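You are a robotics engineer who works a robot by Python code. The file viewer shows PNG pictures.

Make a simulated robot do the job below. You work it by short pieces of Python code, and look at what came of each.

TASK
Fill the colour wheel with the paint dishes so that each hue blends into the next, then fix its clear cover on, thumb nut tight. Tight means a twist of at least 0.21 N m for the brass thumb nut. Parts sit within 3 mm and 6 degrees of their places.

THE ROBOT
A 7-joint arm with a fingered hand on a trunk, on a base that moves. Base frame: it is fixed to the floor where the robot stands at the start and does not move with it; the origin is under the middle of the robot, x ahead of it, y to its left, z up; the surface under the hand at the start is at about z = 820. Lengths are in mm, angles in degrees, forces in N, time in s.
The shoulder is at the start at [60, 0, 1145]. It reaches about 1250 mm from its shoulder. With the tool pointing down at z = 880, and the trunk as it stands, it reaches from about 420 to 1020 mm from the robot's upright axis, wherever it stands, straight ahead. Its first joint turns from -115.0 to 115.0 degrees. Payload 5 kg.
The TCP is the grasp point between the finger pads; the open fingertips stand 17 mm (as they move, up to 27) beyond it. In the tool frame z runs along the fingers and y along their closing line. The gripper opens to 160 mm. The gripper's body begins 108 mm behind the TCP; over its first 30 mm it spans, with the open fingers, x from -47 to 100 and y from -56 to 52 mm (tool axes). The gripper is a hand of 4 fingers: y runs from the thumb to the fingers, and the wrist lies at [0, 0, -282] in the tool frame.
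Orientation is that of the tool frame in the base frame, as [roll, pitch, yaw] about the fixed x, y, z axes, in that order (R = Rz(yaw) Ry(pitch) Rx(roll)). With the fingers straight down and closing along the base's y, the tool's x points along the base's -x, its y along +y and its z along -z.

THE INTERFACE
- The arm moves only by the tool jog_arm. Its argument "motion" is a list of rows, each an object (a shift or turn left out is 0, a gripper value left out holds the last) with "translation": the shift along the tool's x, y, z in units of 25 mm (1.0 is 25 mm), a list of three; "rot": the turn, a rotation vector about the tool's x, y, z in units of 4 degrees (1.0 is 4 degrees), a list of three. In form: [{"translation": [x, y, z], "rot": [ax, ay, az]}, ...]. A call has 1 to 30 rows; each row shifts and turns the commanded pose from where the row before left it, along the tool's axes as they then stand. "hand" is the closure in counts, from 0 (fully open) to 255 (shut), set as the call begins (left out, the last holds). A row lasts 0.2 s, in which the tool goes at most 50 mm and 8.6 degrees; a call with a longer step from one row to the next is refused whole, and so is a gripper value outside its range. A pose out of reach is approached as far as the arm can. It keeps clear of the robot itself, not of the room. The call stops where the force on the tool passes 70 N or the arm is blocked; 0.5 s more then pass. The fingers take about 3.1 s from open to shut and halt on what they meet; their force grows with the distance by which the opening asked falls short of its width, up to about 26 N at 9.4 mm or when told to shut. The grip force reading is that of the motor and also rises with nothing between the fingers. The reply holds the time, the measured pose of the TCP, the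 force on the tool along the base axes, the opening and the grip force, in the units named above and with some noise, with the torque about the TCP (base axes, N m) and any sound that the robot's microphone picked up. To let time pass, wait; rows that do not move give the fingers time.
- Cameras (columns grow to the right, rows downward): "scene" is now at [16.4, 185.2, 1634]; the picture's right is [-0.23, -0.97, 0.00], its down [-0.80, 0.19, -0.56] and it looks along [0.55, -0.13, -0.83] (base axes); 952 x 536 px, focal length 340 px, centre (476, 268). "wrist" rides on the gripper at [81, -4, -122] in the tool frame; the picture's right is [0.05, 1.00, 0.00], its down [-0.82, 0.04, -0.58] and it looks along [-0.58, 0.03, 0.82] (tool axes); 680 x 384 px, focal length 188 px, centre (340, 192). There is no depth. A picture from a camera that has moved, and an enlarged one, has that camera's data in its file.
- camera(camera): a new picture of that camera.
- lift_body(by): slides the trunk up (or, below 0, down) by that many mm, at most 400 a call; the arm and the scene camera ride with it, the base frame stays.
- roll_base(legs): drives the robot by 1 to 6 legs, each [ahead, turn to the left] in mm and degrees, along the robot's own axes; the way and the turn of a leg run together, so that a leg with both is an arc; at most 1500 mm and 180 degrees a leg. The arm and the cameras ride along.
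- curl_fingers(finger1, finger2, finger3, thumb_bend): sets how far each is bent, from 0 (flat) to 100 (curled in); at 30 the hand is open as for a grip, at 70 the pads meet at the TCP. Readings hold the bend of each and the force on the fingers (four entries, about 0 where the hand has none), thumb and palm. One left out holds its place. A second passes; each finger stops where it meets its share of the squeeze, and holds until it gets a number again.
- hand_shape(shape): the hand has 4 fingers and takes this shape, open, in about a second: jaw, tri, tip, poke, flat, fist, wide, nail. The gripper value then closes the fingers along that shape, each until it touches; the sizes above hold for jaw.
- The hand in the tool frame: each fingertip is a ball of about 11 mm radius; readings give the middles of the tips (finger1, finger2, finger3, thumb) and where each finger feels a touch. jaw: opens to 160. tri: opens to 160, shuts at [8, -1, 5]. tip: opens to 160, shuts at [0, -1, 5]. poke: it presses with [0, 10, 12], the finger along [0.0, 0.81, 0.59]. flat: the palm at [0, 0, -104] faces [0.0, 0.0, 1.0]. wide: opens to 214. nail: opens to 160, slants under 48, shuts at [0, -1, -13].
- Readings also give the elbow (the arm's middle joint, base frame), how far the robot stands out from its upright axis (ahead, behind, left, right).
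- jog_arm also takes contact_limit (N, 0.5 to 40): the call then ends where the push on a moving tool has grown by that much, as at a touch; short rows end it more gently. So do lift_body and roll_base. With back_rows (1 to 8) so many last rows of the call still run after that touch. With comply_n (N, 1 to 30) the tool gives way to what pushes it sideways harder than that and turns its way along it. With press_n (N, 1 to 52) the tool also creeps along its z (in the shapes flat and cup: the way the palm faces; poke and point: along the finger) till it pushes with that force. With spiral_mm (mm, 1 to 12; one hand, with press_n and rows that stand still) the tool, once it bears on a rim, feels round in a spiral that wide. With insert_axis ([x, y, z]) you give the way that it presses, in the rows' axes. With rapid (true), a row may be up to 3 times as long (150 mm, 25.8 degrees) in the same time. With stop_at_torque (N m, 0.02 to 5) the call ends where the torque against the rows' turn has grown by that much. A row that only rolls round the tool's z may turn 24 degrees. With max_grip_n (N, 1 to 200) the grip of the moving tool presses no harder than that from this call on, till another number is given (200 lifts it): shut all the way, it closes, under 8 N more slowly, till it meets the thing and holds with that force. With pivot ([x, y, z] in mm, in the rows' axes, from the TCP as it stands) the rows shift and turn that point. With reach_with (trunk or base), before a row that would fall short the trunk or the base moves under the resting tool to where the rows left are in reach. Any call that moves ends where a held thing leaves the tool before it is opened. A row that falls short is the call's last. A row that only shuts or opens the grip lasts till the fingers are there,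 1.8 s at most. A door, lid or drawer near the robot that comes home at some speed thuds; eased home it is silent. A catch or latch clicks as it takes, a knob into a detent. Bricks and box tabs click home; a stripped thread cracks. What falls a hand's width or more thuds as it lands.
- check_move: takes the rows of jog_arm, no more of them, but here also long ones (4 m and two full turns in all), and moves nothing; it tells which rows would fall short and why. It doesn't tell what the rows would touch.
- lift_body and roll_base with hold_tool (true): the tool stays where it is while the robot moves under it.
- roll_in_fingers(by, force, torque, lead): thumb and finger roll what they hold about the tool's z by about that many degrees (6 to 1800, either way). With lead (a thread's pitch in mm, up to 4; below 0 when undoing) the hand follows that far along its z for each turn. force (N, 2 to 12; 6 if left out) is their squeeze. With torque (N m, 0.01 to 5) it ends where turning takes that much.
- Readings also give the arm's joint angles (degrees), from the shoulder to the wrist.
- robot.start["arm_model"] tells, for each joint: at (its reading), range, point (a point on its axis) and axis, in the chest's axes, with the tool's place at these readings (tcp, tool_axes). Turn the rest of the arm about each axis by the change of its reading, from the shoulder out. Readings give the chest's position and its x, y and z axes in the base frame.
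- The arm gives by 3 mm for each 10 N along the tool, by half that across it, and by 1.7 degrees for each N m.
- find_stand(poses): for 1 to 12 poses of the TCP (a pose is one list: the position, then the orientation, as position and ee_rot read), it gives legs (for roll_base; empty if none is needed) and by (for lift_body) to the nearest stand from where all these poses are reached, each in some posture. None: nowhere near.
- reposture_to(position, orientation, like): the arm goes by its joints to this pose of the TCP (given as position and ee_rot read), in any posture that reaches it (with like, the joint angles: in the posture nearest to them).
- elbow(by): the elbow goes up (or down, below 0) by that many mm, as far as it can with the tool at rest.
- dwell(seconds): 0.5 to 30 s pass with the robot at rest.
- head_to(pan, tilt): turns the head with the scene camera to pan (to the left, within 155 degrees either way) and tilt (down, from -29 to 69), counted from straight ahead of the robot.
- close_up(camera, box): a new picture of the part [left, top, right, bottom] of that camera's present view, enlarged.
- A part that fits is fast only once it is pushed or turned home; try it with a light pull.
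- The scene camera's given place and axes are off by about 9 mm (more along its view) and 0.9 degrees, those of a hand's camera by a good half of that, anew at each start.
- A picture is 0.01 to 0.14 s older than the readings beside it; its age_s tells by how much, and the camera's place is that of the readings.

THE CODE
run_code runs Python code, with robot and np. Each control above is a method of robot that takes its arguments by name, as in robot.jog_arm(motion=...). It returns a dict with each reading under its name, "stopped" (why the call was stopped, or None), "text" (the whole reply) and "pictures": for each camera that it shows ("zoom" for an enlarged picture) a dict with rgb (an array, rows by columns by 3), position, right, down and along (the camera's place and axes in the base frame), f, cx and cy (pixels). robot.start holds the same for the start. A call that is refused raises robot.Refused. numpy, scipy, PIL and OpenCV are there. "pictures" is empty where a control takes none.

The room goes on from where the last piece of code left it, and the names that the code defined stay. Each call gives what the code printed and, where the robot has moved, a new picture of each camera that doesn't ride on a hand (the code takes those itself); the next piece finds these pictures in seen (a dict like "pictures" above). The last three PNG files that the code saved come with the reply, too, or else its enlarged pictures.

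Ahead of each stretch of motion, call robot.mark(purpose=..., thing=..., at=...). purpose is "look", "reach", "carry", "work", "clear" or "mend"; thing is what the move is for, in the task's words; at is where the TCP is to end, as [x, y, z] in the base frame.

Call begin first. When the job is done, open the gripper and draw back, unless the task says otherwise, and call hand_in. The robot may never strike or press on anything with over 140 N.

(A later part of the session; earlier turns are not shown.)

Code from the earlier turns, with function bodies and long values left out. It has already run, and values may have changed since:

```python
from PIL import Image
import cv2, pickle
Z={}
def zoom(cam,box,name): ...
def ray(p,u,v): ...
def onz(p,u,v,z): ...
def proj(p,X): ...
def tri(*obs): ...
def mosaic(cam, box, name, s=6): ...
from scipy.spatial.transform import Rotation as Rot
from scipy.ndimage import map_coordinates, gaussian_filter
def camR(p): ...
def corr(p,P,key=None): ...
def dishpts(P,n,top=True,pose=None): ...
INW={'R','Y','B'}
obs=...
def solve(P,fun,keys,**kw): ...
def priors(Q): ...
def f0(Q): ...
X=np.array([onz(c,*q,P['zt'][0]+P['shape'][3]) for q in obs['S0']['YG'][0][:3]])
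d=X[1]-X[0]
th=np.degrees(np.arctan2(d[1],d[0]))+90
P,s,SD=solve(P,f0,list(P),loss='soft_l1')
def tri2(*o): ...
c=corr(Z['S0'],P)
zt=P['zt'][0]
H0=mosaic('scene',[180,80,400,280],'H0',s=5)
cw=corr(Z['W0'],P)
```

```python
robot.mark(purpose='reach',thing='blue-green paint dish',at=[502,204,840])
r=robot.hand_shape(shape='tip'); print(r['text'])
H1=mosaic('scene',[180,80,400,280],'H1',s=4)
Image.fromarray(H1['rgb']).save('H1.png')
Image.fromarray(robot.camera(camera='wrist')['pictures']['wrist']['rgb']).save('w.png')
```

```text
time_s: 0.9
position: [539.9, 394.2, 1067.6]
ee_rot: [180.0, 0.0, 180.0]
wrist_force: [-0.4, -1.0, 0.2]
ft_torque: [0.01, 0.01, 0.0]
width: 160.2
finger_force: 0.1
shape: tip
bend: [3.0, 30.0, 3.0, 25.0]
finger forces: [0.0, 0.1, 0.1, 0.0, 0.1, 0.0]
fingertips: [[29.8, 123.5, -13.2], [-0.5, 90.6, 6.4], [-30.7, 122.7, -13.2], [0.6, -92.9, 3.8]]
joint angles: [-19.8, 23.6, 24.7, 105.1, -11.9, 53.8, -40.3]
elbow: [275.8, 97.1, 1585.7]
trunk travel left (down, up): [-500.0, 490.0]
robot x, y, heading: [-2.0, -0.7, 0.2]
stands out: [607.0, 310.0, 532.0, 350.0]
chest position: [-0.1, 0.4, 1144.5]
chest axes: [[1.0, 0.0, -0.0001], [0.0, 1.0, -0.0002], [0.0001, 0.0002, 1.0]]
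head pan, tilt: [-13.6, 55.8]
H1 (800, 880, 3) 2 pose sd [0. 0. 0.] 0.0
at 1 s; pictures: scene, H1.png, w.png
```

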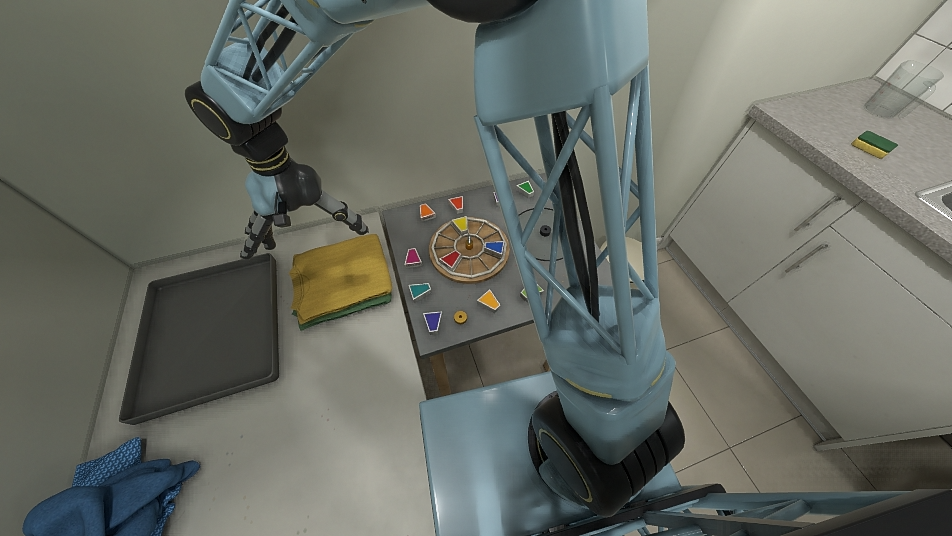

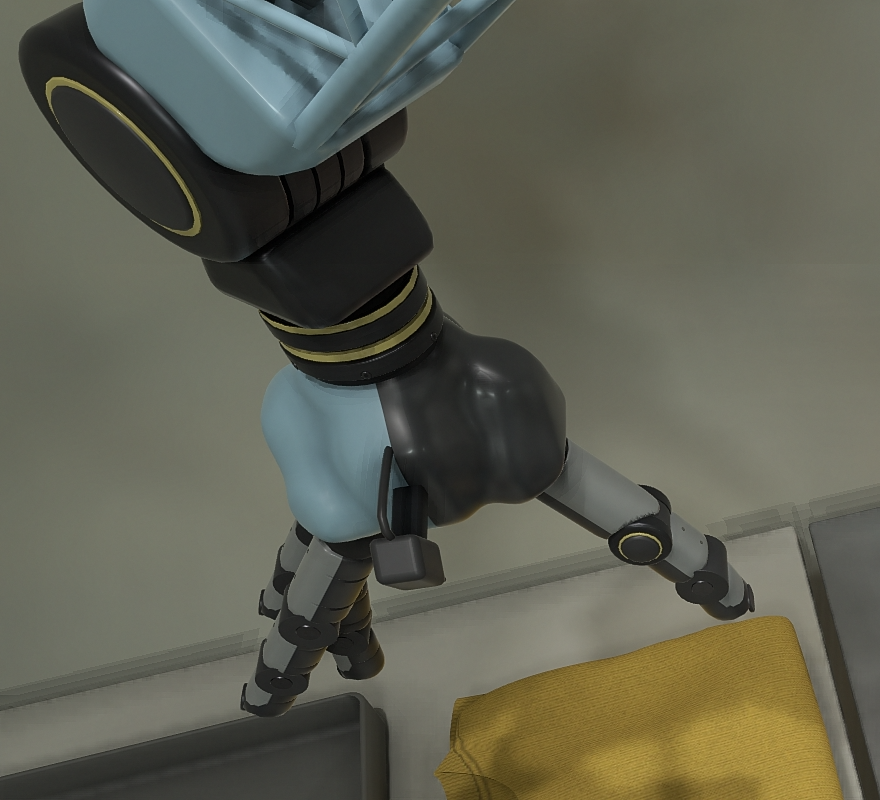

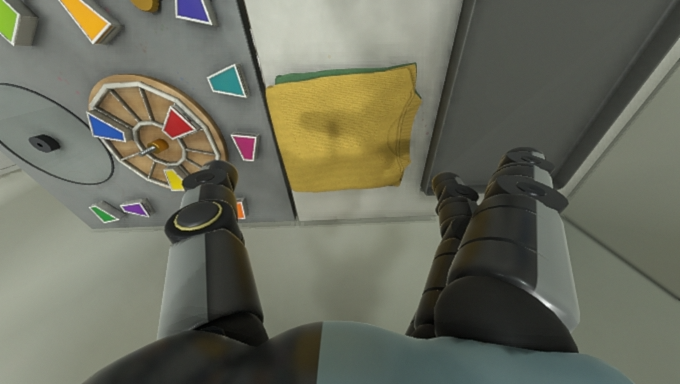

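```python
Image.fromarray(mosaic('scene',[280,200,440,345],'SC',s=6)['rgb']).save('SC.png')
Image.fromarray(mosaic('wrist',[230,40,440,235],'WC',s=5)['rgb']).save('WC.png')
```

```text
SC (870, 960, 3) 4 pose sd [0. 0. 0.] 0.0
WC (975, 1050, 3) 6 pose sd [0. 0. 0.] 0.0
at 1 s; pictures: SC.png, WC.png
```

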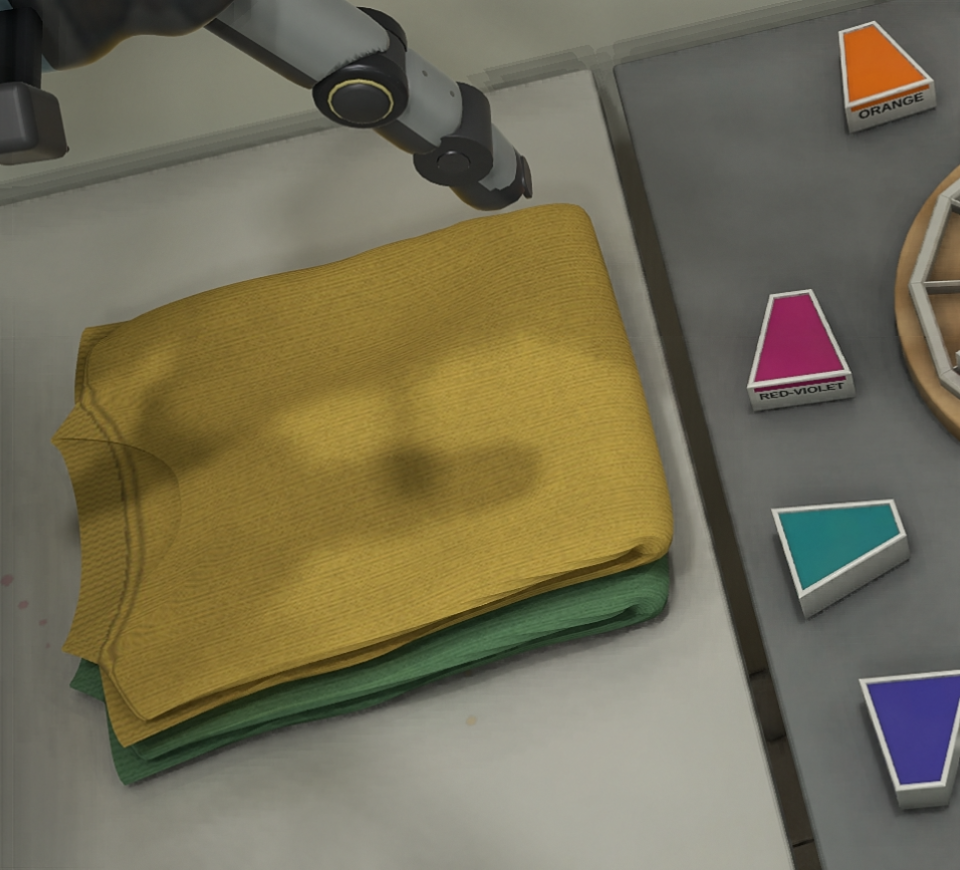

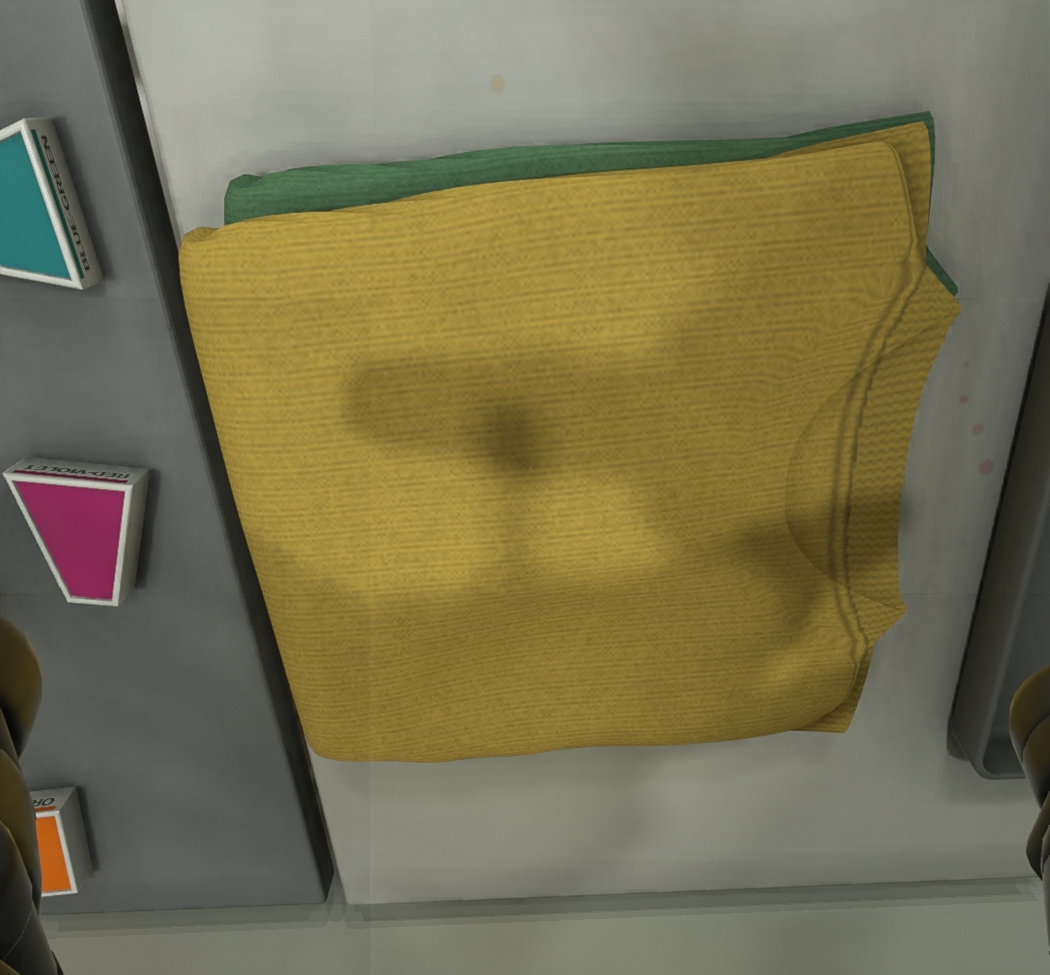

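```python
print('counter spot',tri2(('SC',472,721),('WC',497,84)),tri2(('SC',7,580),('WC',986,467)),tri2(('SC',23,604),('WC',978,429)))
print('counter corner',tri2(('SC',591,70),('WC',347,904)),'table corner',tri2(('SC',613,65),('WC',324,904)))
print('cloth',tri2(('SC',146,720),('WC',888,141)),tri2(('SC',52,438),('WC',906,611)),tri2(('SC',650,540),('WC',190,235)),tri2(('SC',575,207),('WC',322,755)), tri2(('SC',410,475),('WC',513,440)))
```

```text
counter spot (array([459.04, 374.57, 809.9 ]), [0.1, 0.1]) (array([576.91, 575.57, 809.76]), [0.1, 0.1]) (array([561.71, 567.07, 810.9 ]), [0.1, 0.1])
counter corner (array([837.03, 295.54, 808.6 ]), [0.4, 0.4]) table corner (array([835.32, 283.33, 811.17]), [0.2, 0.2])
cloth (array([467.53, 494.91, 850.57]), [0.1, 0.1]) (array([626.91, 545.72, 842.4 ]), [0.2, 0.2]) (array([500.7 , 283.51, 862.18]), [0.6, 0.6]) (array([701.56, 303.21, 854.4 ]), [0.3, 0.3]) (array([559.86, 383.93, 858.17]), [0.4, 0.4])
at 1 s; pictures: none, as the robot has not moved
```

```python
def Rof(psi,ty=0,tx=0):
    # psi: heading of tool y; ty: lean about tool y (hand leans toward tool +x for ty>0); tx: lean about tool x
    c,s=np.cos(np.radians(psi)),np.sin(np.radians(psi))
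    y=np.array([c,s,0]);z=np.array([0,0,-1.]);x=np.cross(y,z)
    return np.c_[x,y,z]@Rot.from_euler('y',-ty,degrees=True).as_matrix()@Rot.from_euler('x',tx,degrees=True).as_matrix()
def Rr(r): return Rot.from_euler('xyz',r['ee_rot'],degrees=True).as_matrix()
def rows_from(poses,p0,R0):
    rows=[]
    for p,R in poses:
        rows.append({'translation':(R0.T@(p-p0)/25).tolist(),'rot':(np.degrees(Rot.from_matrix(R0.T@R).as_rotvec())/4).tolist()}); p0,R0=p,R
    return rows
def plan(W,blend=35,vmax=42,wmax=8.0,acc=16):
    # W: list of [x,y,z,psi,ty,tx], first = start. corner-blended, eased
    W=np.array(W,float); pts=[W[0]]
    sc=np.array([1,1,1,vmax/wmax,vmax/wmax,vmax/wmax])
    def dist(d): return max(np.linalg.norm(d[:3]),np.linalg.norm(d[3:])*vmax/wmax)
    for i in range(1,len(W)-1):
        a,b=W[i-1]-W[i],W[i+1]-W[i]; la,lb=dist(a),dist(b)
        ra=min(blend,la*(0.5 if i>1 else 0.7));rb=min(blend,lb*(0.5 if i<len(W)-2 else 0.7))
        A,B=W[i]+a*ra/la,W[i]+b*rb/lb
        for t in np.linspace(0,1,15): pts.append((1-t)**2*A+2*t*(1-t)*W[i]+t*t*B)
    pts.append(W[-1]); pts=np.array(pts)
    s=np.r_[0,np.cumsum([dist(d) for d in np.diff(pts,axis=0)])]; S=s[-1]
    n=1
    while True:
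        v=np.minimum(np.minimum(acc*(np.arange(n)+0.6),acc*(np.arange(n)[::-1]+0.45)),vmax)
        if v.sum()>=S: break
        n+=1
    u=np.cumsum(v)*S/v.sum()
    return np.array([np.interp(u,s,pts[:,k]) for k in range(6)]).T
last=r; cur=np.r_[r['position'],90,0,0]; LOG=[]
def check(W):
    W=[cur]+[np.array(w,float) for w in W]; poses=[]
    for a,b in zip(W[:-1],W[1:]):
        n=int(max(1,np.ceil(abs(b[3]-a[3])/60)))
        for t in np.arange(1,n+1)/n:
            w=a+(b-a)*t; poses.append((w[:3],Rof(*w[3:])))
    return robot.check_move(motion=rows_from(poses,cur[:3],Rof(*cur[3:])))['text']
print(Rof(90,8))
for nm,W in {'O':[[783,146,930,100,8,0],[783,146,845,100,8,0],[646,110,930,-24,8,0],[646,110,860,-24,8,0]],
 'YO':[[430,30,930,30,0,0],[430,30,845,30,0,0]],
 'BV':[[403,187,930,-7,0,0],[403,187,845,-7,0,0],[556,0,930,-144.5,0,0],[556,0,860,-144.5,0,0]],
 'V':[[790,-107,930,86,0,0],[790,-107,845,86,0,0],[543,36,930,185.5,0,0],[543,36,860,185.5,0,0]],
 'nut':[[402,115,930,30,0,0],[402,115,840,30,0,0]],
 'RO':[[790,41,930,184,0,0],[790,41,845,184,0,0]]}.items():
    print(nm,check(W))
```

```text
[[-0.99  0.    0.14]
 [ 0.    1.   -0.  ]
 [-0.14  0.   -0.99]]
O every row is in reach
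fingertips at the last pose, as now bent (base frame): [[771.0, 88.0, 868.0], [728.0, 72.0, 853.0], [747.0, 34.0, 877.0], [561.0, 147.0, 856.0]]
YO every row is in reach
fingertips at the last pose, as now bent (base frame): [[521.0, 117.0, 858.0], [508.0, 75.0, 838.0], [551.0, 65.0, 858.0], [349.0, -17.0, 841.0]]
BV every row is in reach
fingertips at the last pose, as now bent (base frame): [[473.0, -96.0, 872.0], [483.0, -53.0, 852.0], [438.0, -47.0, 872.0], [631.0, 54.0, 855.0]]
V every row is in reach
fingertips at the last pose, as now bent (base frame): [[423.0, -6.0, 873.0], [453.0, 27.0, 853.0], [417.0, 54.0, 873.0], [635.0, 45.0, 856.0]]
nut every row is in reach
fingertips at the last pose, as now bent (base frame): [[493.0, 202.0, 853.0], [480.0, 160.0, 833.0], [523.0, 150.0, 853.0], [321.0, 68.0, 836.0]]
RO every row is in reach
fingertips at the last pose, as now bent (base frame): [[669.0, 2.0, 858.0], [700.0, 34.0, 838.0], [665.0, 62.0, 858.0], [883.0, 47.0, 841.0]]
at 1 s; pictures: scene
```

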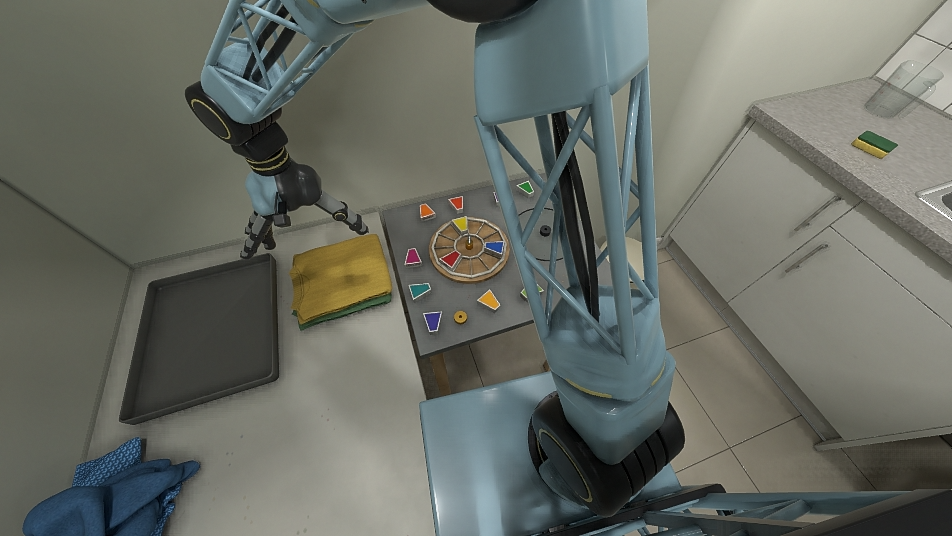

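```python
import time
def show(r):
    print('t',r['time_s'],'stop',r['stopped'],'pos',r['position'],'rot',r['ee_rot'],'F',r['wrist_force'],'T',r['ft_torque'],'w',r['width'],'grip',r['finger_force'])
    print('  tips',r['fingertips'][1],r['fingertips'][3],'ff',r['finger forces'],'q',r['joint angles'],'chest',r['chest position'][2])
    for l in r['text'].split('\n'):
        if l.split(':')[0] not in ('time_s','position','ee_rot','wrist_force','ft_torque','width','finger_force','shape','bend','finger forces','fingertips','joint angles','elbow','trunk travel left (down, up)','robot x, y, heading','stands out','chest position','chest axes','head pan, tilt'): print('  >',l)
def go(W,blend=35,vmax=42,wmax=8.0,acc=16,extra=0,**kw):
    global cur,last
    p0,R0=np.array(last['position']),Rr(last)
    st=cur.copy(); st[:3]=p0
    T=plan([st]+[np.array(w,float) for w in W],blend,vmax,wmax,acc)
    rows=rows_from([(w[:3],Rof(*w[3:])) for w in T],p0,R0)+[{'translation':[0,0,0]}]*extra
    assert len(rows)<=30,len(rows)
    last=robot.jog_arm(motion=rows,**kw); cur=np.array(W[-1],float); LOG.append(last)
    e=np.degrees(Rot.from_matrix(Rr(last)@Rof(*cur[3:]).T).as_rotvec())
    print('rows',len(rows),'err',np.array(last['position'])-cur[:3],e); show(last); return last
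def wview(name,box=[0,0,680,300],s=4,save=True):
    t=time.time(); p=mosaic('wrist',box,name,s); p['tcp']=np.array(last['position']); p['R']=Rr(last); p['tips']=np.array(last['fingertips'])
    if save: Image.fromarray(p['rgb']).resize((p['rgb'].shape[1]*1500//max(1500,p['rgb'].shape[1]),p['rgb'].shape[0]*1500//max(1500,p['rgb'].shape[1])),Image.LANCZOS).save(name+'.png')
    print('took',round(time.time()-t,1)); return p
robot.mark(purpose='reach',thing='orange paint dish',at=[783,146,845])
go([[660,270,1010,95,3,0]],hand=165)
wview('W1',[0,0,500,300],s=4)
```

```text
rows 7 err [ 0.4 -0.8 -1.5] [ 0.08  0.21 -0.19]
t 2.8 stop None pos [660.4, 269.2, 1008.5] rot [179.9, 2.8, -175.2] F [0.4, 0.9, 0.4] T [0.0, 0.03, 0.01] w 70.4 grip 0.1
  tips [0.3, 40.7, 5.2] [0.1, -52.7, 3.9] ff [0.0, 0.0, 0.1, 0.0, 0.0, 0.0] q [-7.9, 29.5, 21.7, 103.9, -15.7, 46.8, -57.4] chest 1144.5
  > joints allow a turn about the tool's z of: [290.0, -150.0]
W1 (1200, 2000, 3) 16 pose sd [0.02 0.02 0.05] 7e-05
took 16.7
at 3 s; pictures: scene, W1.png
```

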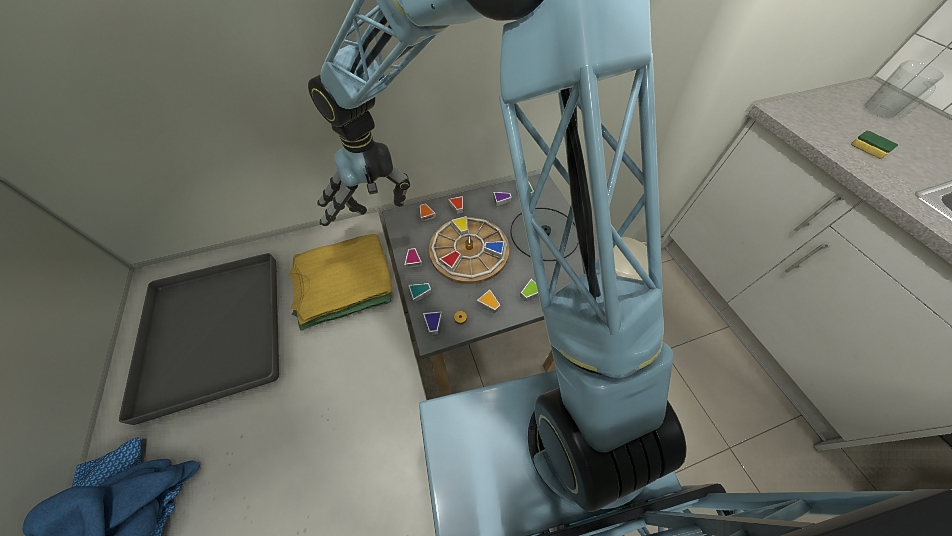

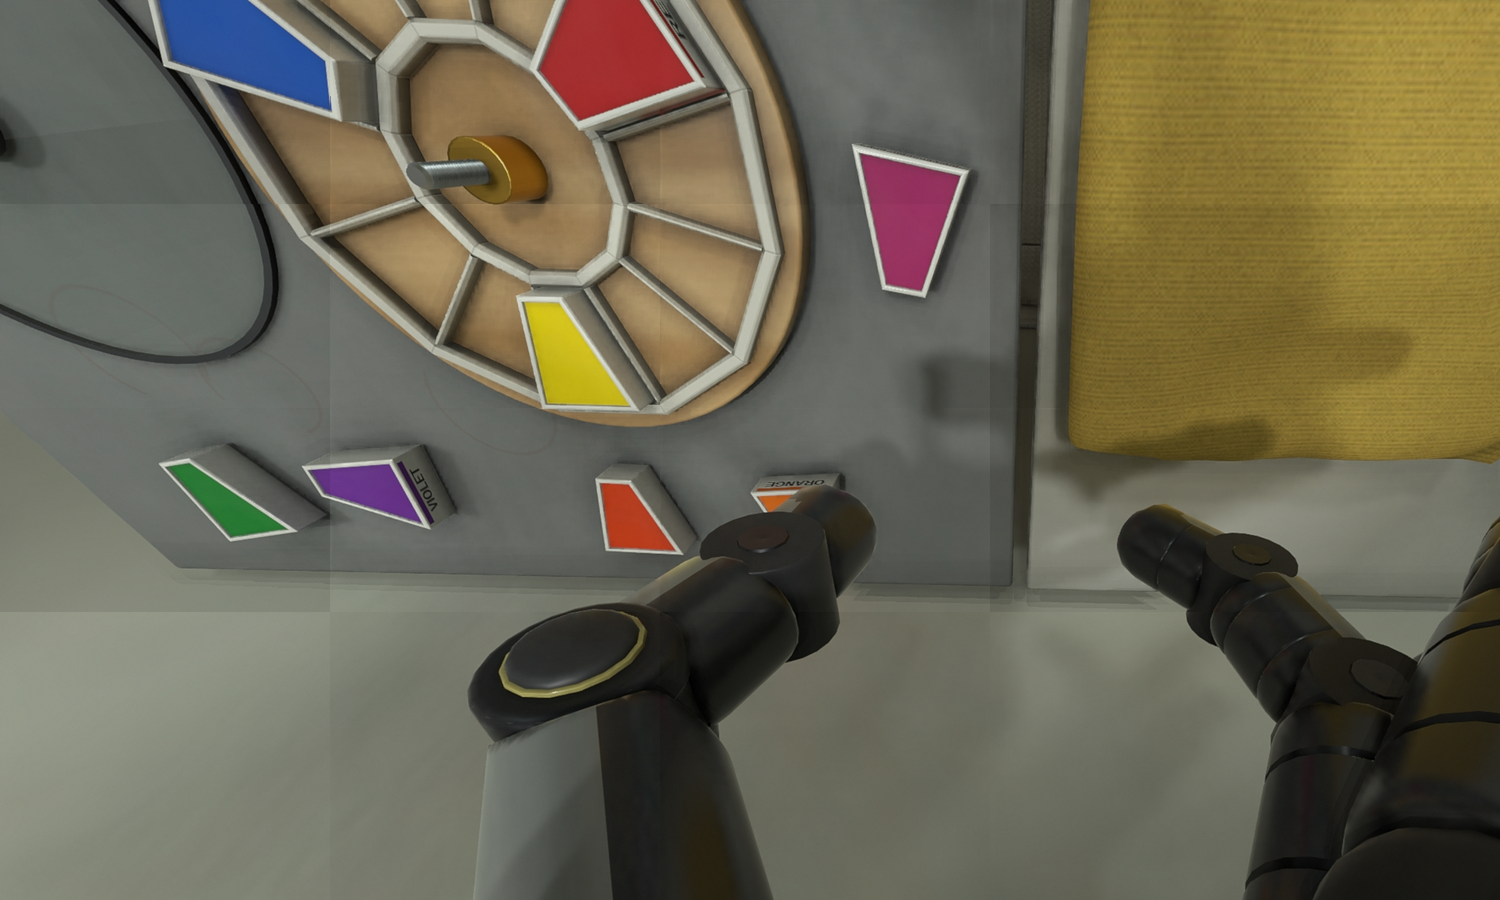

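```python
rr=robot.camera(camera='wrist'); print(rr.keys()); print(rr['text'])
def totool(p,u,v,x):
    o,d=ray(p,u,v); o=p['R'].T@(o-p['tcp']); d=p['R'].T@d
    return o+d*(x-o[0])/d[0]
p=Z['W1'];k=2000/1500
print('cam in tool',p['R'].T@(p['position']-p['tcp']))
for nm,u,v,x in [('thumb tip',835,528,0),('thumb dip',763,540,13),('thumb pip',572,652,16),('thumb pip outer',468,690,12),('thumb dip outer',700,548,12),('f tip',1155,543,0),('f dip',1252,553,13),('f dip outer',1297,565,12),('f pip',1376,677,14)]:
    print(nm,totool(p,u*k,v*k,x))
Image.fromarray(mosaic('scene',[295,70,435,240],'H2',s=6)['rgb']).save('H2.png')
S1=mosaic('scene',[375,165,600,345],'S1'); Image.fromarray(S1['rgb']).save('S1.png')
```

```text
dict_keys(['stopped', 'text', 'taken', 'pictures'])
taken
cam in tool [  80.7    -4.36 -122.61]
thumb tip [  0.   -50.4   10.62]
thumb dip [ 13.   -56.88 -17.26]
thumb pip [ 16.   -71.4  -56.93]
thumb pip outer [ 12.   -85.42 -61.92]
thumb dip outer [ 12.   -69.46 -20.  ]
f tip [ 0.   37.5  10.38]
f dip [ 13.    52.76 -13.51]
f dip outer [ 12.    62.53 -16.19]
f pip [ 14.    60.38 -53.51]
H2 (1020, 840, 3) 2 pose sd [0. 0. 0.] 0.0
S1 (1080, 1350, 3) 6 pose sd [0. 0. 0.] 0.0
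at 3 s; pictures: H2.png, S1.png
```

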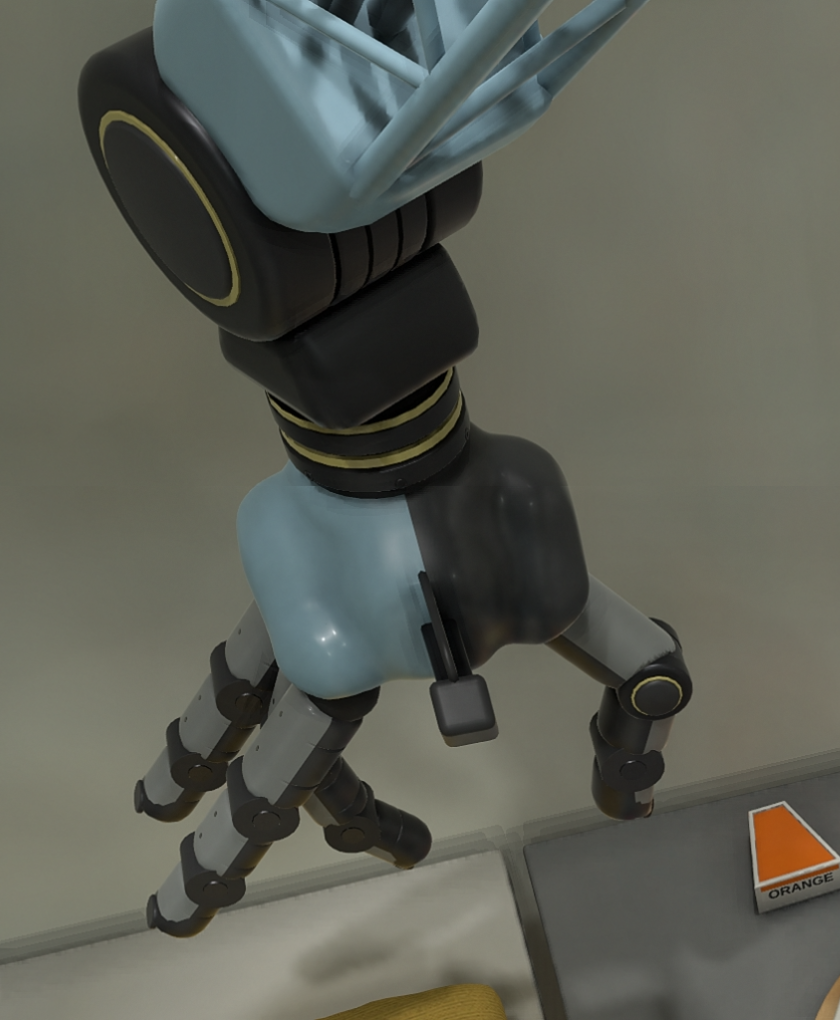

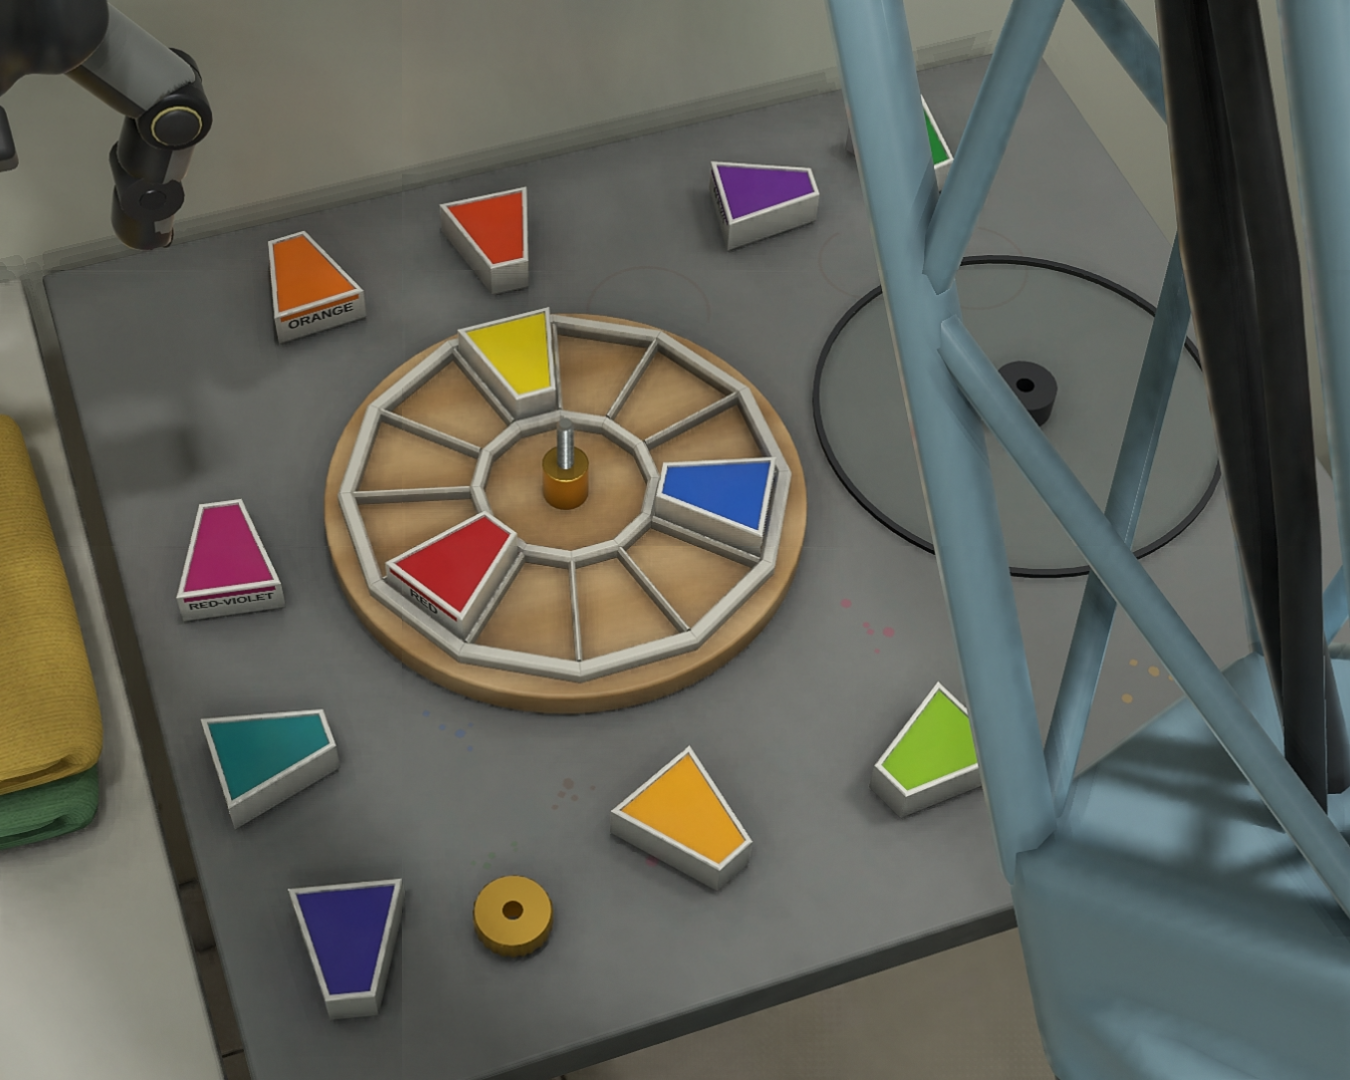

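```python
P['rim']=np.array([2.4])
def poly(Q,n,inset=0.,pose=None,top=True):
    L,a,b,h=Q['shape']; t=(b-a)/L; k=np.sqrt(1+t*t)
    a2=a+inset*t-inset*k; b2=b-inset*t-inset*k; L2=L/2-inset
    loc=np.array([[-L2,a2,0],[-L2,-a2,0],[L2,-b2,0],[L2,b2,0]])
    if not top: loc[:,2]=-h
    d=Q['d_'+n] if pose is None else pose
    if len(d)==3:
        z=(Q['zf'][0] if n in INW or n.endswith('*') else Q['zt'][0])+h
        return loc@Rot.from_euler('z',d[2],degrees=True).as_matrix().T+np.r_[d[:2],z]
    return loc@Rot.from_euler('ZYX',d[3:],degrees=True).as_matrix().T+d[:3]   # x,y,z(top),yaw,pitch,roll
def feat(v):
    p=Z[v]
    if 'mn' not in p: p['mn']=gaussian_filter(p['rgb'].min(2).astype(float),0.8)
    return p['mn']
def edges(v,n,Q,rng=6,N=14,pose=None):
    c=corr(Z[v],Q,v); im=feat(v); out=[]
    Xo=poly(Q,n,0,pose);Xi=poly(Q,n,Q['rim'][0],pose); cen=Xo.mean(0)
    if ((Xo-c['position'])@c['along']).min()<20: return out
    for k in range(4):
        A,B=Xo[k],Xo[(k+1)%4]; nrm=np.cross(B-A,np.cross(Xo[1]-Xo[0],Xo[2]-Xo[1])); nrm/=np.linalg.norm(nrm)
        inner=nrm@(c['position']-A)>0
        X=Xi if inner else Xo
        a,b=proj(c,X[[k,(k+1)%4]]); t=(b-a)/np.linalg.norm(b-a); m=np.array([t[1],-t[0]])
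        if m@(proj(c,cen)[0]-a)>0: m=-m   # outward in the picture
        if not inner: m=-m                 # now m points toward the white rim
        for s in np.linspace(.12,.88,N if k else N//2+1):
            q=a+(b-a)*s; o=np.arange(-rng-3,rng+3.01,.25); pts=q+o[:,None]*m
            if pts.min()<3 or pts[:,0].max()>im.shape[1]-4 or pts[:,1].max()>im.shape[0]-4: continue
            pr=np.mean([map_coordinates(im,(pts+t*e)[:,::-1].T,order=1) for e in(-1,0,1)],0)
            g=np.gradient(pr,.25); gi=g.copy(); gi[:12]=0; gi[-12:]=0
            i=gi.argmax()
            if gi[i]<9 or i<=12 or i>=len(o)-13 or pr[i:i+12].max()<150: continue
            w=np.clip(g[i-5:i+6]-g[i]*.5,0,None); oo=(w@o[i-5:i+6])/w.sum()
            out.append((k,inner,*(q+oo*m)))
    return out
def eres(v,n,E,Q,c=None,pose=None):
    if not len(E): return np.zeros(0)
    c=c or corr(Z[v],Q,v); E=np.array(E,float); k=E[:,0].astype(int); i=E[:,1].astype(int)
    U=np.array([proj(c,poly(Q,n,0,pose)),proj(c,poly(Q,n,Q['rim'][0],pose))])
    a=U[i,k];b=U[i,(k+1)%4];t=b-a;t/=np.linalg.norm(t,axis=1)[:,None];d=E[:,2:]-a
    return d[:,0]*t[:,1]-d[:,1]*t[:,0]
ALL=['RV','BG','BV','YO','O','RO','G','V','YG','R','Y','B']
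VIEWS={'S0':ALL,'S1':ALL,'W0':ALL,'W1':ALL}
ED={}
def detect(views,rng):
    for v in views:
        for n in VIEWS[v]: ED[v,n]=edges(v,n,P,rng)
def fE(Q,views=None):
    r=[]
    for v in views or VIEWS:
        c=corr(Z[v],Q,v)
        for n in VIEWS[v]: r.append(eres(v,n,ED.get((v,n),[]),Q,c)/0.8)
        if 'v_'+v in Q: r.append(Q['v_'+v]/np.array([.25,.25,.25,.06,.06,.06])*2)
    if views is None:
        for v in obs:
            c=corr(Z[v],Q,v)
            for n,(t,b) in obs[v].items():
                uv=proj(c,dishpts(Q,n,False))
                r+= [(uv[k]-o)/1.5 for k,o in enumerate(b) if o is not None]
        r.append(priors(Q)*2)
    return np.concatenate(r)
def overlay(v,names=None,fn=None,extra=[],crop=None,sc=None):
    im=Z[v]['rgb'].copy(); c=corr(Z[v],P,v)
    for n in names or VIEWS[v]:
        X=poly(P,n)
        if ((X-c['position'])@c['along']).min()<20: continue
        cv2.polylines(im,[(proj(c,X)*16).astype(np.int32)],True,(255,0,255),1,cv2.LINE_AA,4)
        for e in ED.get((v,n),[]): cv2.circle(im,(int(e[2]*16),int(e[3]*16)),24,(0,255,0),-1,cv2.LINE_AA,4)
    for X in extra: cv2.polylines(im,[(proj(c,X)*16).astype(np.int32)],True,(0,255,255),1,cv2.LINE_AA,4)
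    if crop: im=im[crop[1]:crop[3],crop[0]:crop[2]]
    k=sc or min(1,1500/im.shape[1]); im=cv2.resize(im,None,fx=k,fy=k,interpolation=cv2.INTER_AREA if k<1 else cv2.INTER_CUBIC)
    Image.fromarray(im).save(fn or 'ov.png')
P['v_W0']=np.zeros(6);P['v_W1']=np.zeros(6);P['v_S1']=np.zeros(6)
for rng in (12,6,3):
    detect(['W1'],rng); detect(['S0','S1','W0'],min(rng,4))
    P,s,SD=solve(P,fE,list(P),loss='cauchy',x_scale='jac',max_nfev=30)
    print(len(s.fun),np.median(np.abs(s.fun)),(np.abs(s.fun)>2).mean())
for k in P: print(k,P[k],SD[k])
overlay('W1')
```

```text
1848 0.14199573673533789 0.007575757575757576
1862 0.14164274799545518 0.00644468313641246
1865 0.14305348080270508 0.006434316353887399
cam_scene [ 9.35 -0.42 14.64 -0.32  0.45 -0.75] [2.15 1.53 3.02 0.04 0.1  0.12]
cam_wrist [ 0.3  -0.09 -0.21 -0.45  0.05  0.03] [1.55 1.32 1.97 0.05 0.09 0.11]
zt [813.35] [2.11]
zf [829.79] [2.08]
shape [52.62 10.02 24.14 20.11] [0.17 0.05 0.08 0.27]
d_RV [616.95 209.94 177.09] [1.59 1.9  0.19]
d_BG [502.57 203.13  97.71] [1.62 1.83 0.2 ]
d_BV [401.26 185.51  -6.89] [1.73 1.82 0.21]
d_YO [426.12  28.88  30.4 ] [1.88 2.13 0.19]
d_O [ 786.42  147.47 -169.44] [1.7  2.25 0.26]
d_RO [793.1   42.23   3.91] [1.73 2.52 0.25]
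d_G [ 812.91 -197.82   16.28] [1.9  3.24 0.25]
d_V [ 792.85 -108.6    87.04] [1.81 2.94 0.24]
d_R [574.41 102.11 126.05] [1.65 2.09 0.19]
d_Y [688.97  50.95   6.09] [1.66 2.35 0.21]
d_B [ 587.53  -22.88 -113.98] [1.76 2.41 0.21]
d_YG [435.54 -85.09 -64.37] [2.03 2.41 0.2 ]
rim [2.22] [0.04]
v_W0 [-0.    0.01 -0.01  0.01  0.01  0.  ] [0.12 0.13 0.12 0.03 0.03 0.03]
v_W1 [-0.   -2.52  0.01 -0.01 -0.07 -0.2 ] [0.12 0.71 0.12 0.03 0.05 0.03]
v_S1 [-0.04  0.    0.04  0.    0.   -0.  ] [0.12 0.12 0.13 0.01 0.01 0.01]
at 3 s; pictures: ov.png
```

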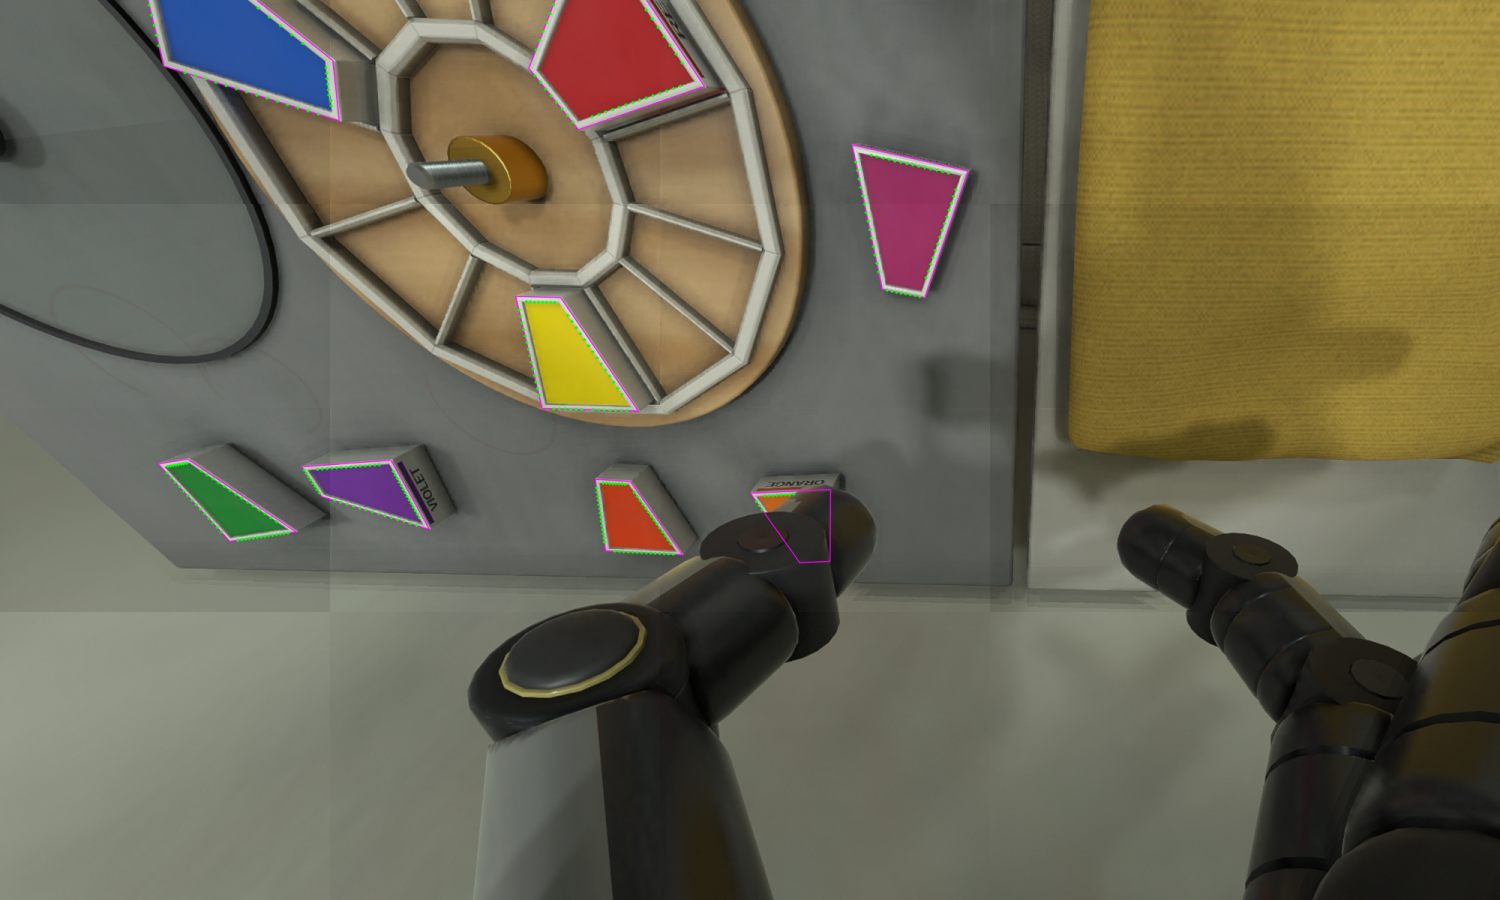

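```python
def tcp_for(X,psi,ty=0,tx=0,m=(0,-1,4.6)):
    return np.r_[np.array(X)-Rof(psi,ty,tx)@np.array(m),psi,ty,tx]
def fitv(v,names,rngs=(14,6,3),free=[]):
    # place this view (and the named free dishes) against the model
    global P
    VIEWS[v]=names; P.setdefault('v_'+v,np.zeros(6))
    def f(Q):
        c=corr(Z[v],Q,v)
        return np.concatenate([eres(v,n,ED[v,n],Q,c)/0.8 for n in names]+[Q['v_'+v]/np.array([2,2,2,.3,.3,.3])]+[(Q['d_'+n]-P['d_'+n])/10 for n in free])
    for rng in rngs:
        detect([v],rng); P,s,SD=solve(P,f,['v_'+v]+['d_'+n for n in free],loss='soft_l1',max_nfev=30)
    print(v,'edges',{n:len(ED[v,n]) for n in names if ED[v,n]},'med',np.median(np.abs(s.fun)).round(2),'out',(np.abs(s.fun)>2).mean().round(2),'v',P['v_'+v],SD['v_'+v])
    for n in free: print('  ',n,P['d_'+n],SD['d_'+n])
g=tcp_for([786,147.4,880],100.5,8)
go([np.r_[g[:2]-[12,-6],935,100.5,8,0],g],hand=172)
wview('W2',[60,0,500,260],s=4,save=False)
fitv('W2',ALL,(25,10,3)); overlay('W2')
```

```text
rows 8 err [1.11 0.93 1.24] [ 0.12 -0.08  0.01]
t 5.1 stop None pos [786.3, 149.2, 885.8] rot [179.9, 8.1, -169.5] F [0.5, 0.7, -0.1] T [0.03, -0.02, 0.0] w 52.6 grip 0.0
  tips [0.0, 36.3, 6.1] [0.6, -38.8, 4.2] ff [0.1, 0.0, 0.0, 0.1, 0.0, 0.1] q [1.5, 43.7, 18.3, 97.0, -22.5, 34.5, -71.6] chest 1144.5
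  > joints allow a turn about the tool's z of: [310.0, -130.0]
W2 (1040, 1760, 3) 9 pose sd [0. 0. 0.] 0.0
took 9.7
W2 edges {'RO': 49, 'V': 7, 'Y': 3} med 0.26 out 0.03 v [ 3.59 -6.85 -4.7   0.12  0.12  0.02] [0.42 0.18 0.62 0.06 0.19 0.07]
at 5 s; pictures: scene, ov.png
```

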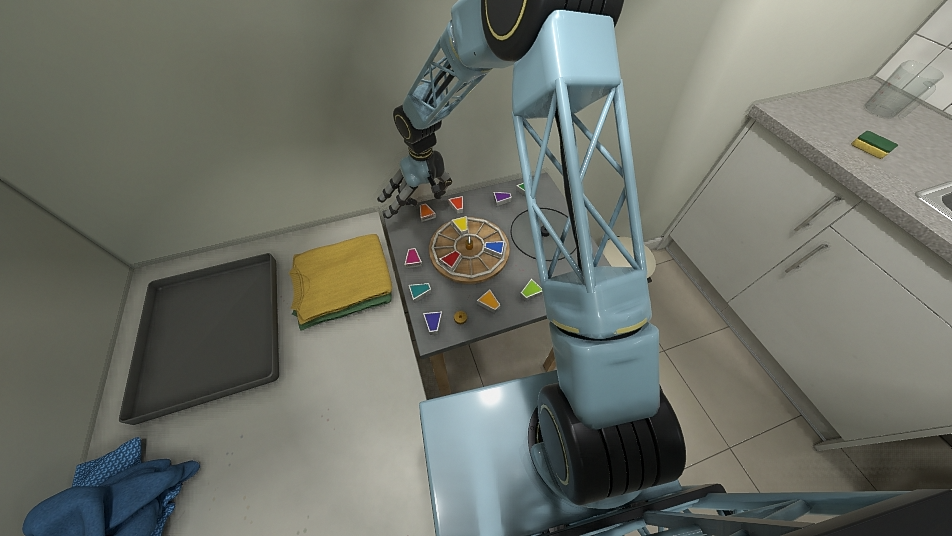

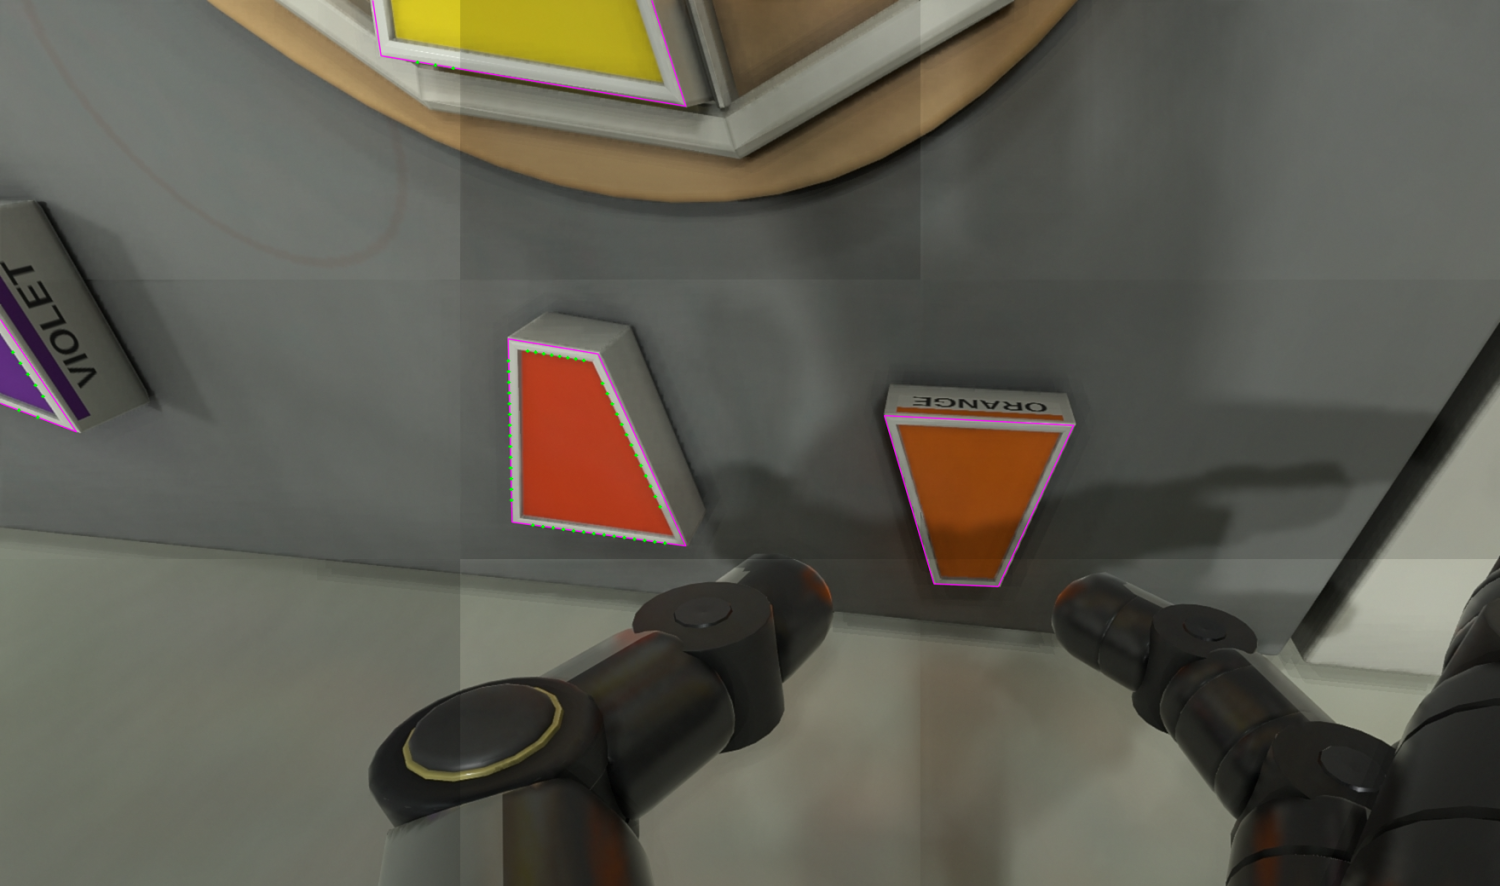

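```python
import inspect
def edges(v,n,Q,rng=6,N=14,pose=None):
    c=corr(Z[v],Q,v); im=feat(v); out=[]
    Xo=poly(Q,n,0,pose);Xi=poly(Q,n,Q['rim'][0],pose); cen=Xo.mean(0)
    if ((Xo-c['position'])@c['along']).min()<20: return out
    for k in range(4):
        A,B=Xo[k],Xo[(k+1)%4]; nrm=np.cross(B-A,np.cross(Xo[1]-Xo[0],Xo[2]-Xo[1])); nrm/=np.linalg.norm(nrm)
        inner=nrm@(c['position']-A)>0
        X=Xi if inner else Xo
        a,b=proj(c,X[[k,(k+1)%4]]); t=(b-a)/np.linalg.norm(b-a); m=np.array([t[1],-t[0]])
        if m@(proj(c,cen)[0]-a)>0: m=-m
        if not inner: m=-m
        for s in np.linspace(.12,.88,N if k else N//2+1):
            q=a+(b-a)*s; o=np.arange(-rng-3,rng+3.01,.25); pts=q+o[:,None]*m
            if pts.min()<3 or pts[:,0].max()>im.shape[1]-4 or pts[:,1].max()>im.shape[0]-4: continue
            pr=np.mean([map_coordinates(im,(pts+t*e)[:,::-1].T,order=1) for e in(-1,0,1)],0)
            g=np.gradient(pr,.25); gi=g.copy(); gi[:12]=0; gi[-12:]=0
            i=gi.argmax()
            if gi[i]<6 or i<=12 or i>=len(o)-13 or pr[i:i+12].max()<75: continue
            w=np.clip(g[i-5:i+6]-g[i]*.5,0,None); oo=(w@o[i-5:i+6])/w.sum()
            out.append((k,inner,*(q+oo*m)))
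    return out
def rob(r,c=1.5): return np.sign(r)*c*np.sqrt(np.log1p((r/c)**2))
_corr=corr
def corr(p,P,key=None):
    q=_corr(p,P,key)
    if 'f_'+p['cam'] in P: q['f']=p['f']*(1+P['f_'+p['cam']][0]/100)
    return q
VS=np.array([.5,.5,.5,.08,.08,.08])
def fE(Q):
    r=[]
    for v in VIEWS:
        c=corr(Z[v],Q,v)
        for n in VIEWS[v]: r.append(rob(eres(v,n,ED.get((v,n),[]),Q,c)/0.8))
        if 'v_'+v in Q: r.append(Q['v_'+v]/VS)
    for v in obs:
        c=corr(Z[v],Q,v)
        for n,(t,b) in obs[v].items():
            uv=proj(c,dishpts(Q,n,False))
            r+= [rob((uv[k]-o)/1.5) for k,o in enumerate(b) if o is not None]
    r.append(priors(Q)); r.append(Q['f_wrist']/0.3); r.append(Q['f_scene']/0.3)
    return np.concatenate(r)
P['f_wrist']=np.zeros(1);P['f_scene']=np.zeros(1)
def bundle(keys=None,it=2,rng=3):
    global P
    for i in range(it):
        detect(list(VIEWS),rng)
        P,s,SD=solve(P,fE,keys or list(P),x_scale='jac',max_nfev=25)
    print(len(s.fun),np.median(np.abs(s.fun)),(np.abs(s.fun)>2).mean())
    for k in keys or P: print(k,P[k],SD[k])
fitv('W2',['O','RO','V','Y'],(6,3))
bundle()
```

```text
W2 edges {'O': 50, 'RO': 50, 'V': 7, 'Y': 15} med 0.46 out 0.02 v [ 3.05 -6.71 -5.54  0.05 -0.14 -0.05] [0.21 0.13 0.2  0.03 0.08 0.03]
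2080 0.15277223011205004 0.0019230769230769232
cam_scene [ 2.97 -1.58 20.42 -0.42  0.43 -0.81] [3.01 2.73 4.1  0.05 0.08 0.11]
cam_wrist [ 2.89 -1.59 -7.6  -0.37  0.01  0.05] [2.4  2.52 3.23 0.07 0.1  0.11]
zt [825.85] [3.23]
zf [841.89] [3.22]
shape [51.66  9.86 23.71 19.62] [0.13 0.04 0.06 0.23]
d_RV [608.4  215.49 177.14] [2.69 2.45 0.18]
d_BG [496.3  208.73  97.74] [2.82 2.49 0.18]
d_BV [397.   191.31  -6.82] [2.96 2.56 0.19]
d_YO [421.49  37.66  30.47] [3.07 2.68 0.18]
d_O [ 774.4   154.39 -169.34] [2.59 2.48 0.19]
d_RO [781.02  51.23   3.96] [2.7  2.57 0.18]
d_G [ 800.72 -184.24   16.36] [3.   2.88 0.24]
d_V [780.99 -96.74  87.1 ] [2.89 2.75 0.23]
d_R [566.85 109.66 126.09] [2.82 2.54 0.17]
d_Y [679.19  59.62   6.04] [2.77 2.56 0.17]
d_B [ 579.79  -12.99 -113.95] [2.94 2.66 0.19]
d_YG [430.79 -74.17 -64.33] [3.18 2.81 0.19]
rim [2.22] [0.04]
v_W0 [ 0.68 -0.23 -0.28  0.01  0.    0.08] [0.43 0.43 0.36 0.05 0.05 0.05]
v_W1 [-1.07  0.52  1.11 -0.03 -0.05 -0.12] [0.31 0.3  0.31 0.05 0.05 0.05]
v_S1 [-0.07 -0.08  0.2   0.01  0.   -0.  ] [0.24 0.33 0.33 0.02 0.02 0.01]
v_W2 [ 0.35 -0.25 -0.77  0.02  0.03  0.04] [0.44 0.43 0.38 0.05 0.07 0.05]
f_wrist [-0.11] [0.16]
f_scene [-0.28] [0.21]
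at 5 s; pictures: none, as the robot has not moved
```

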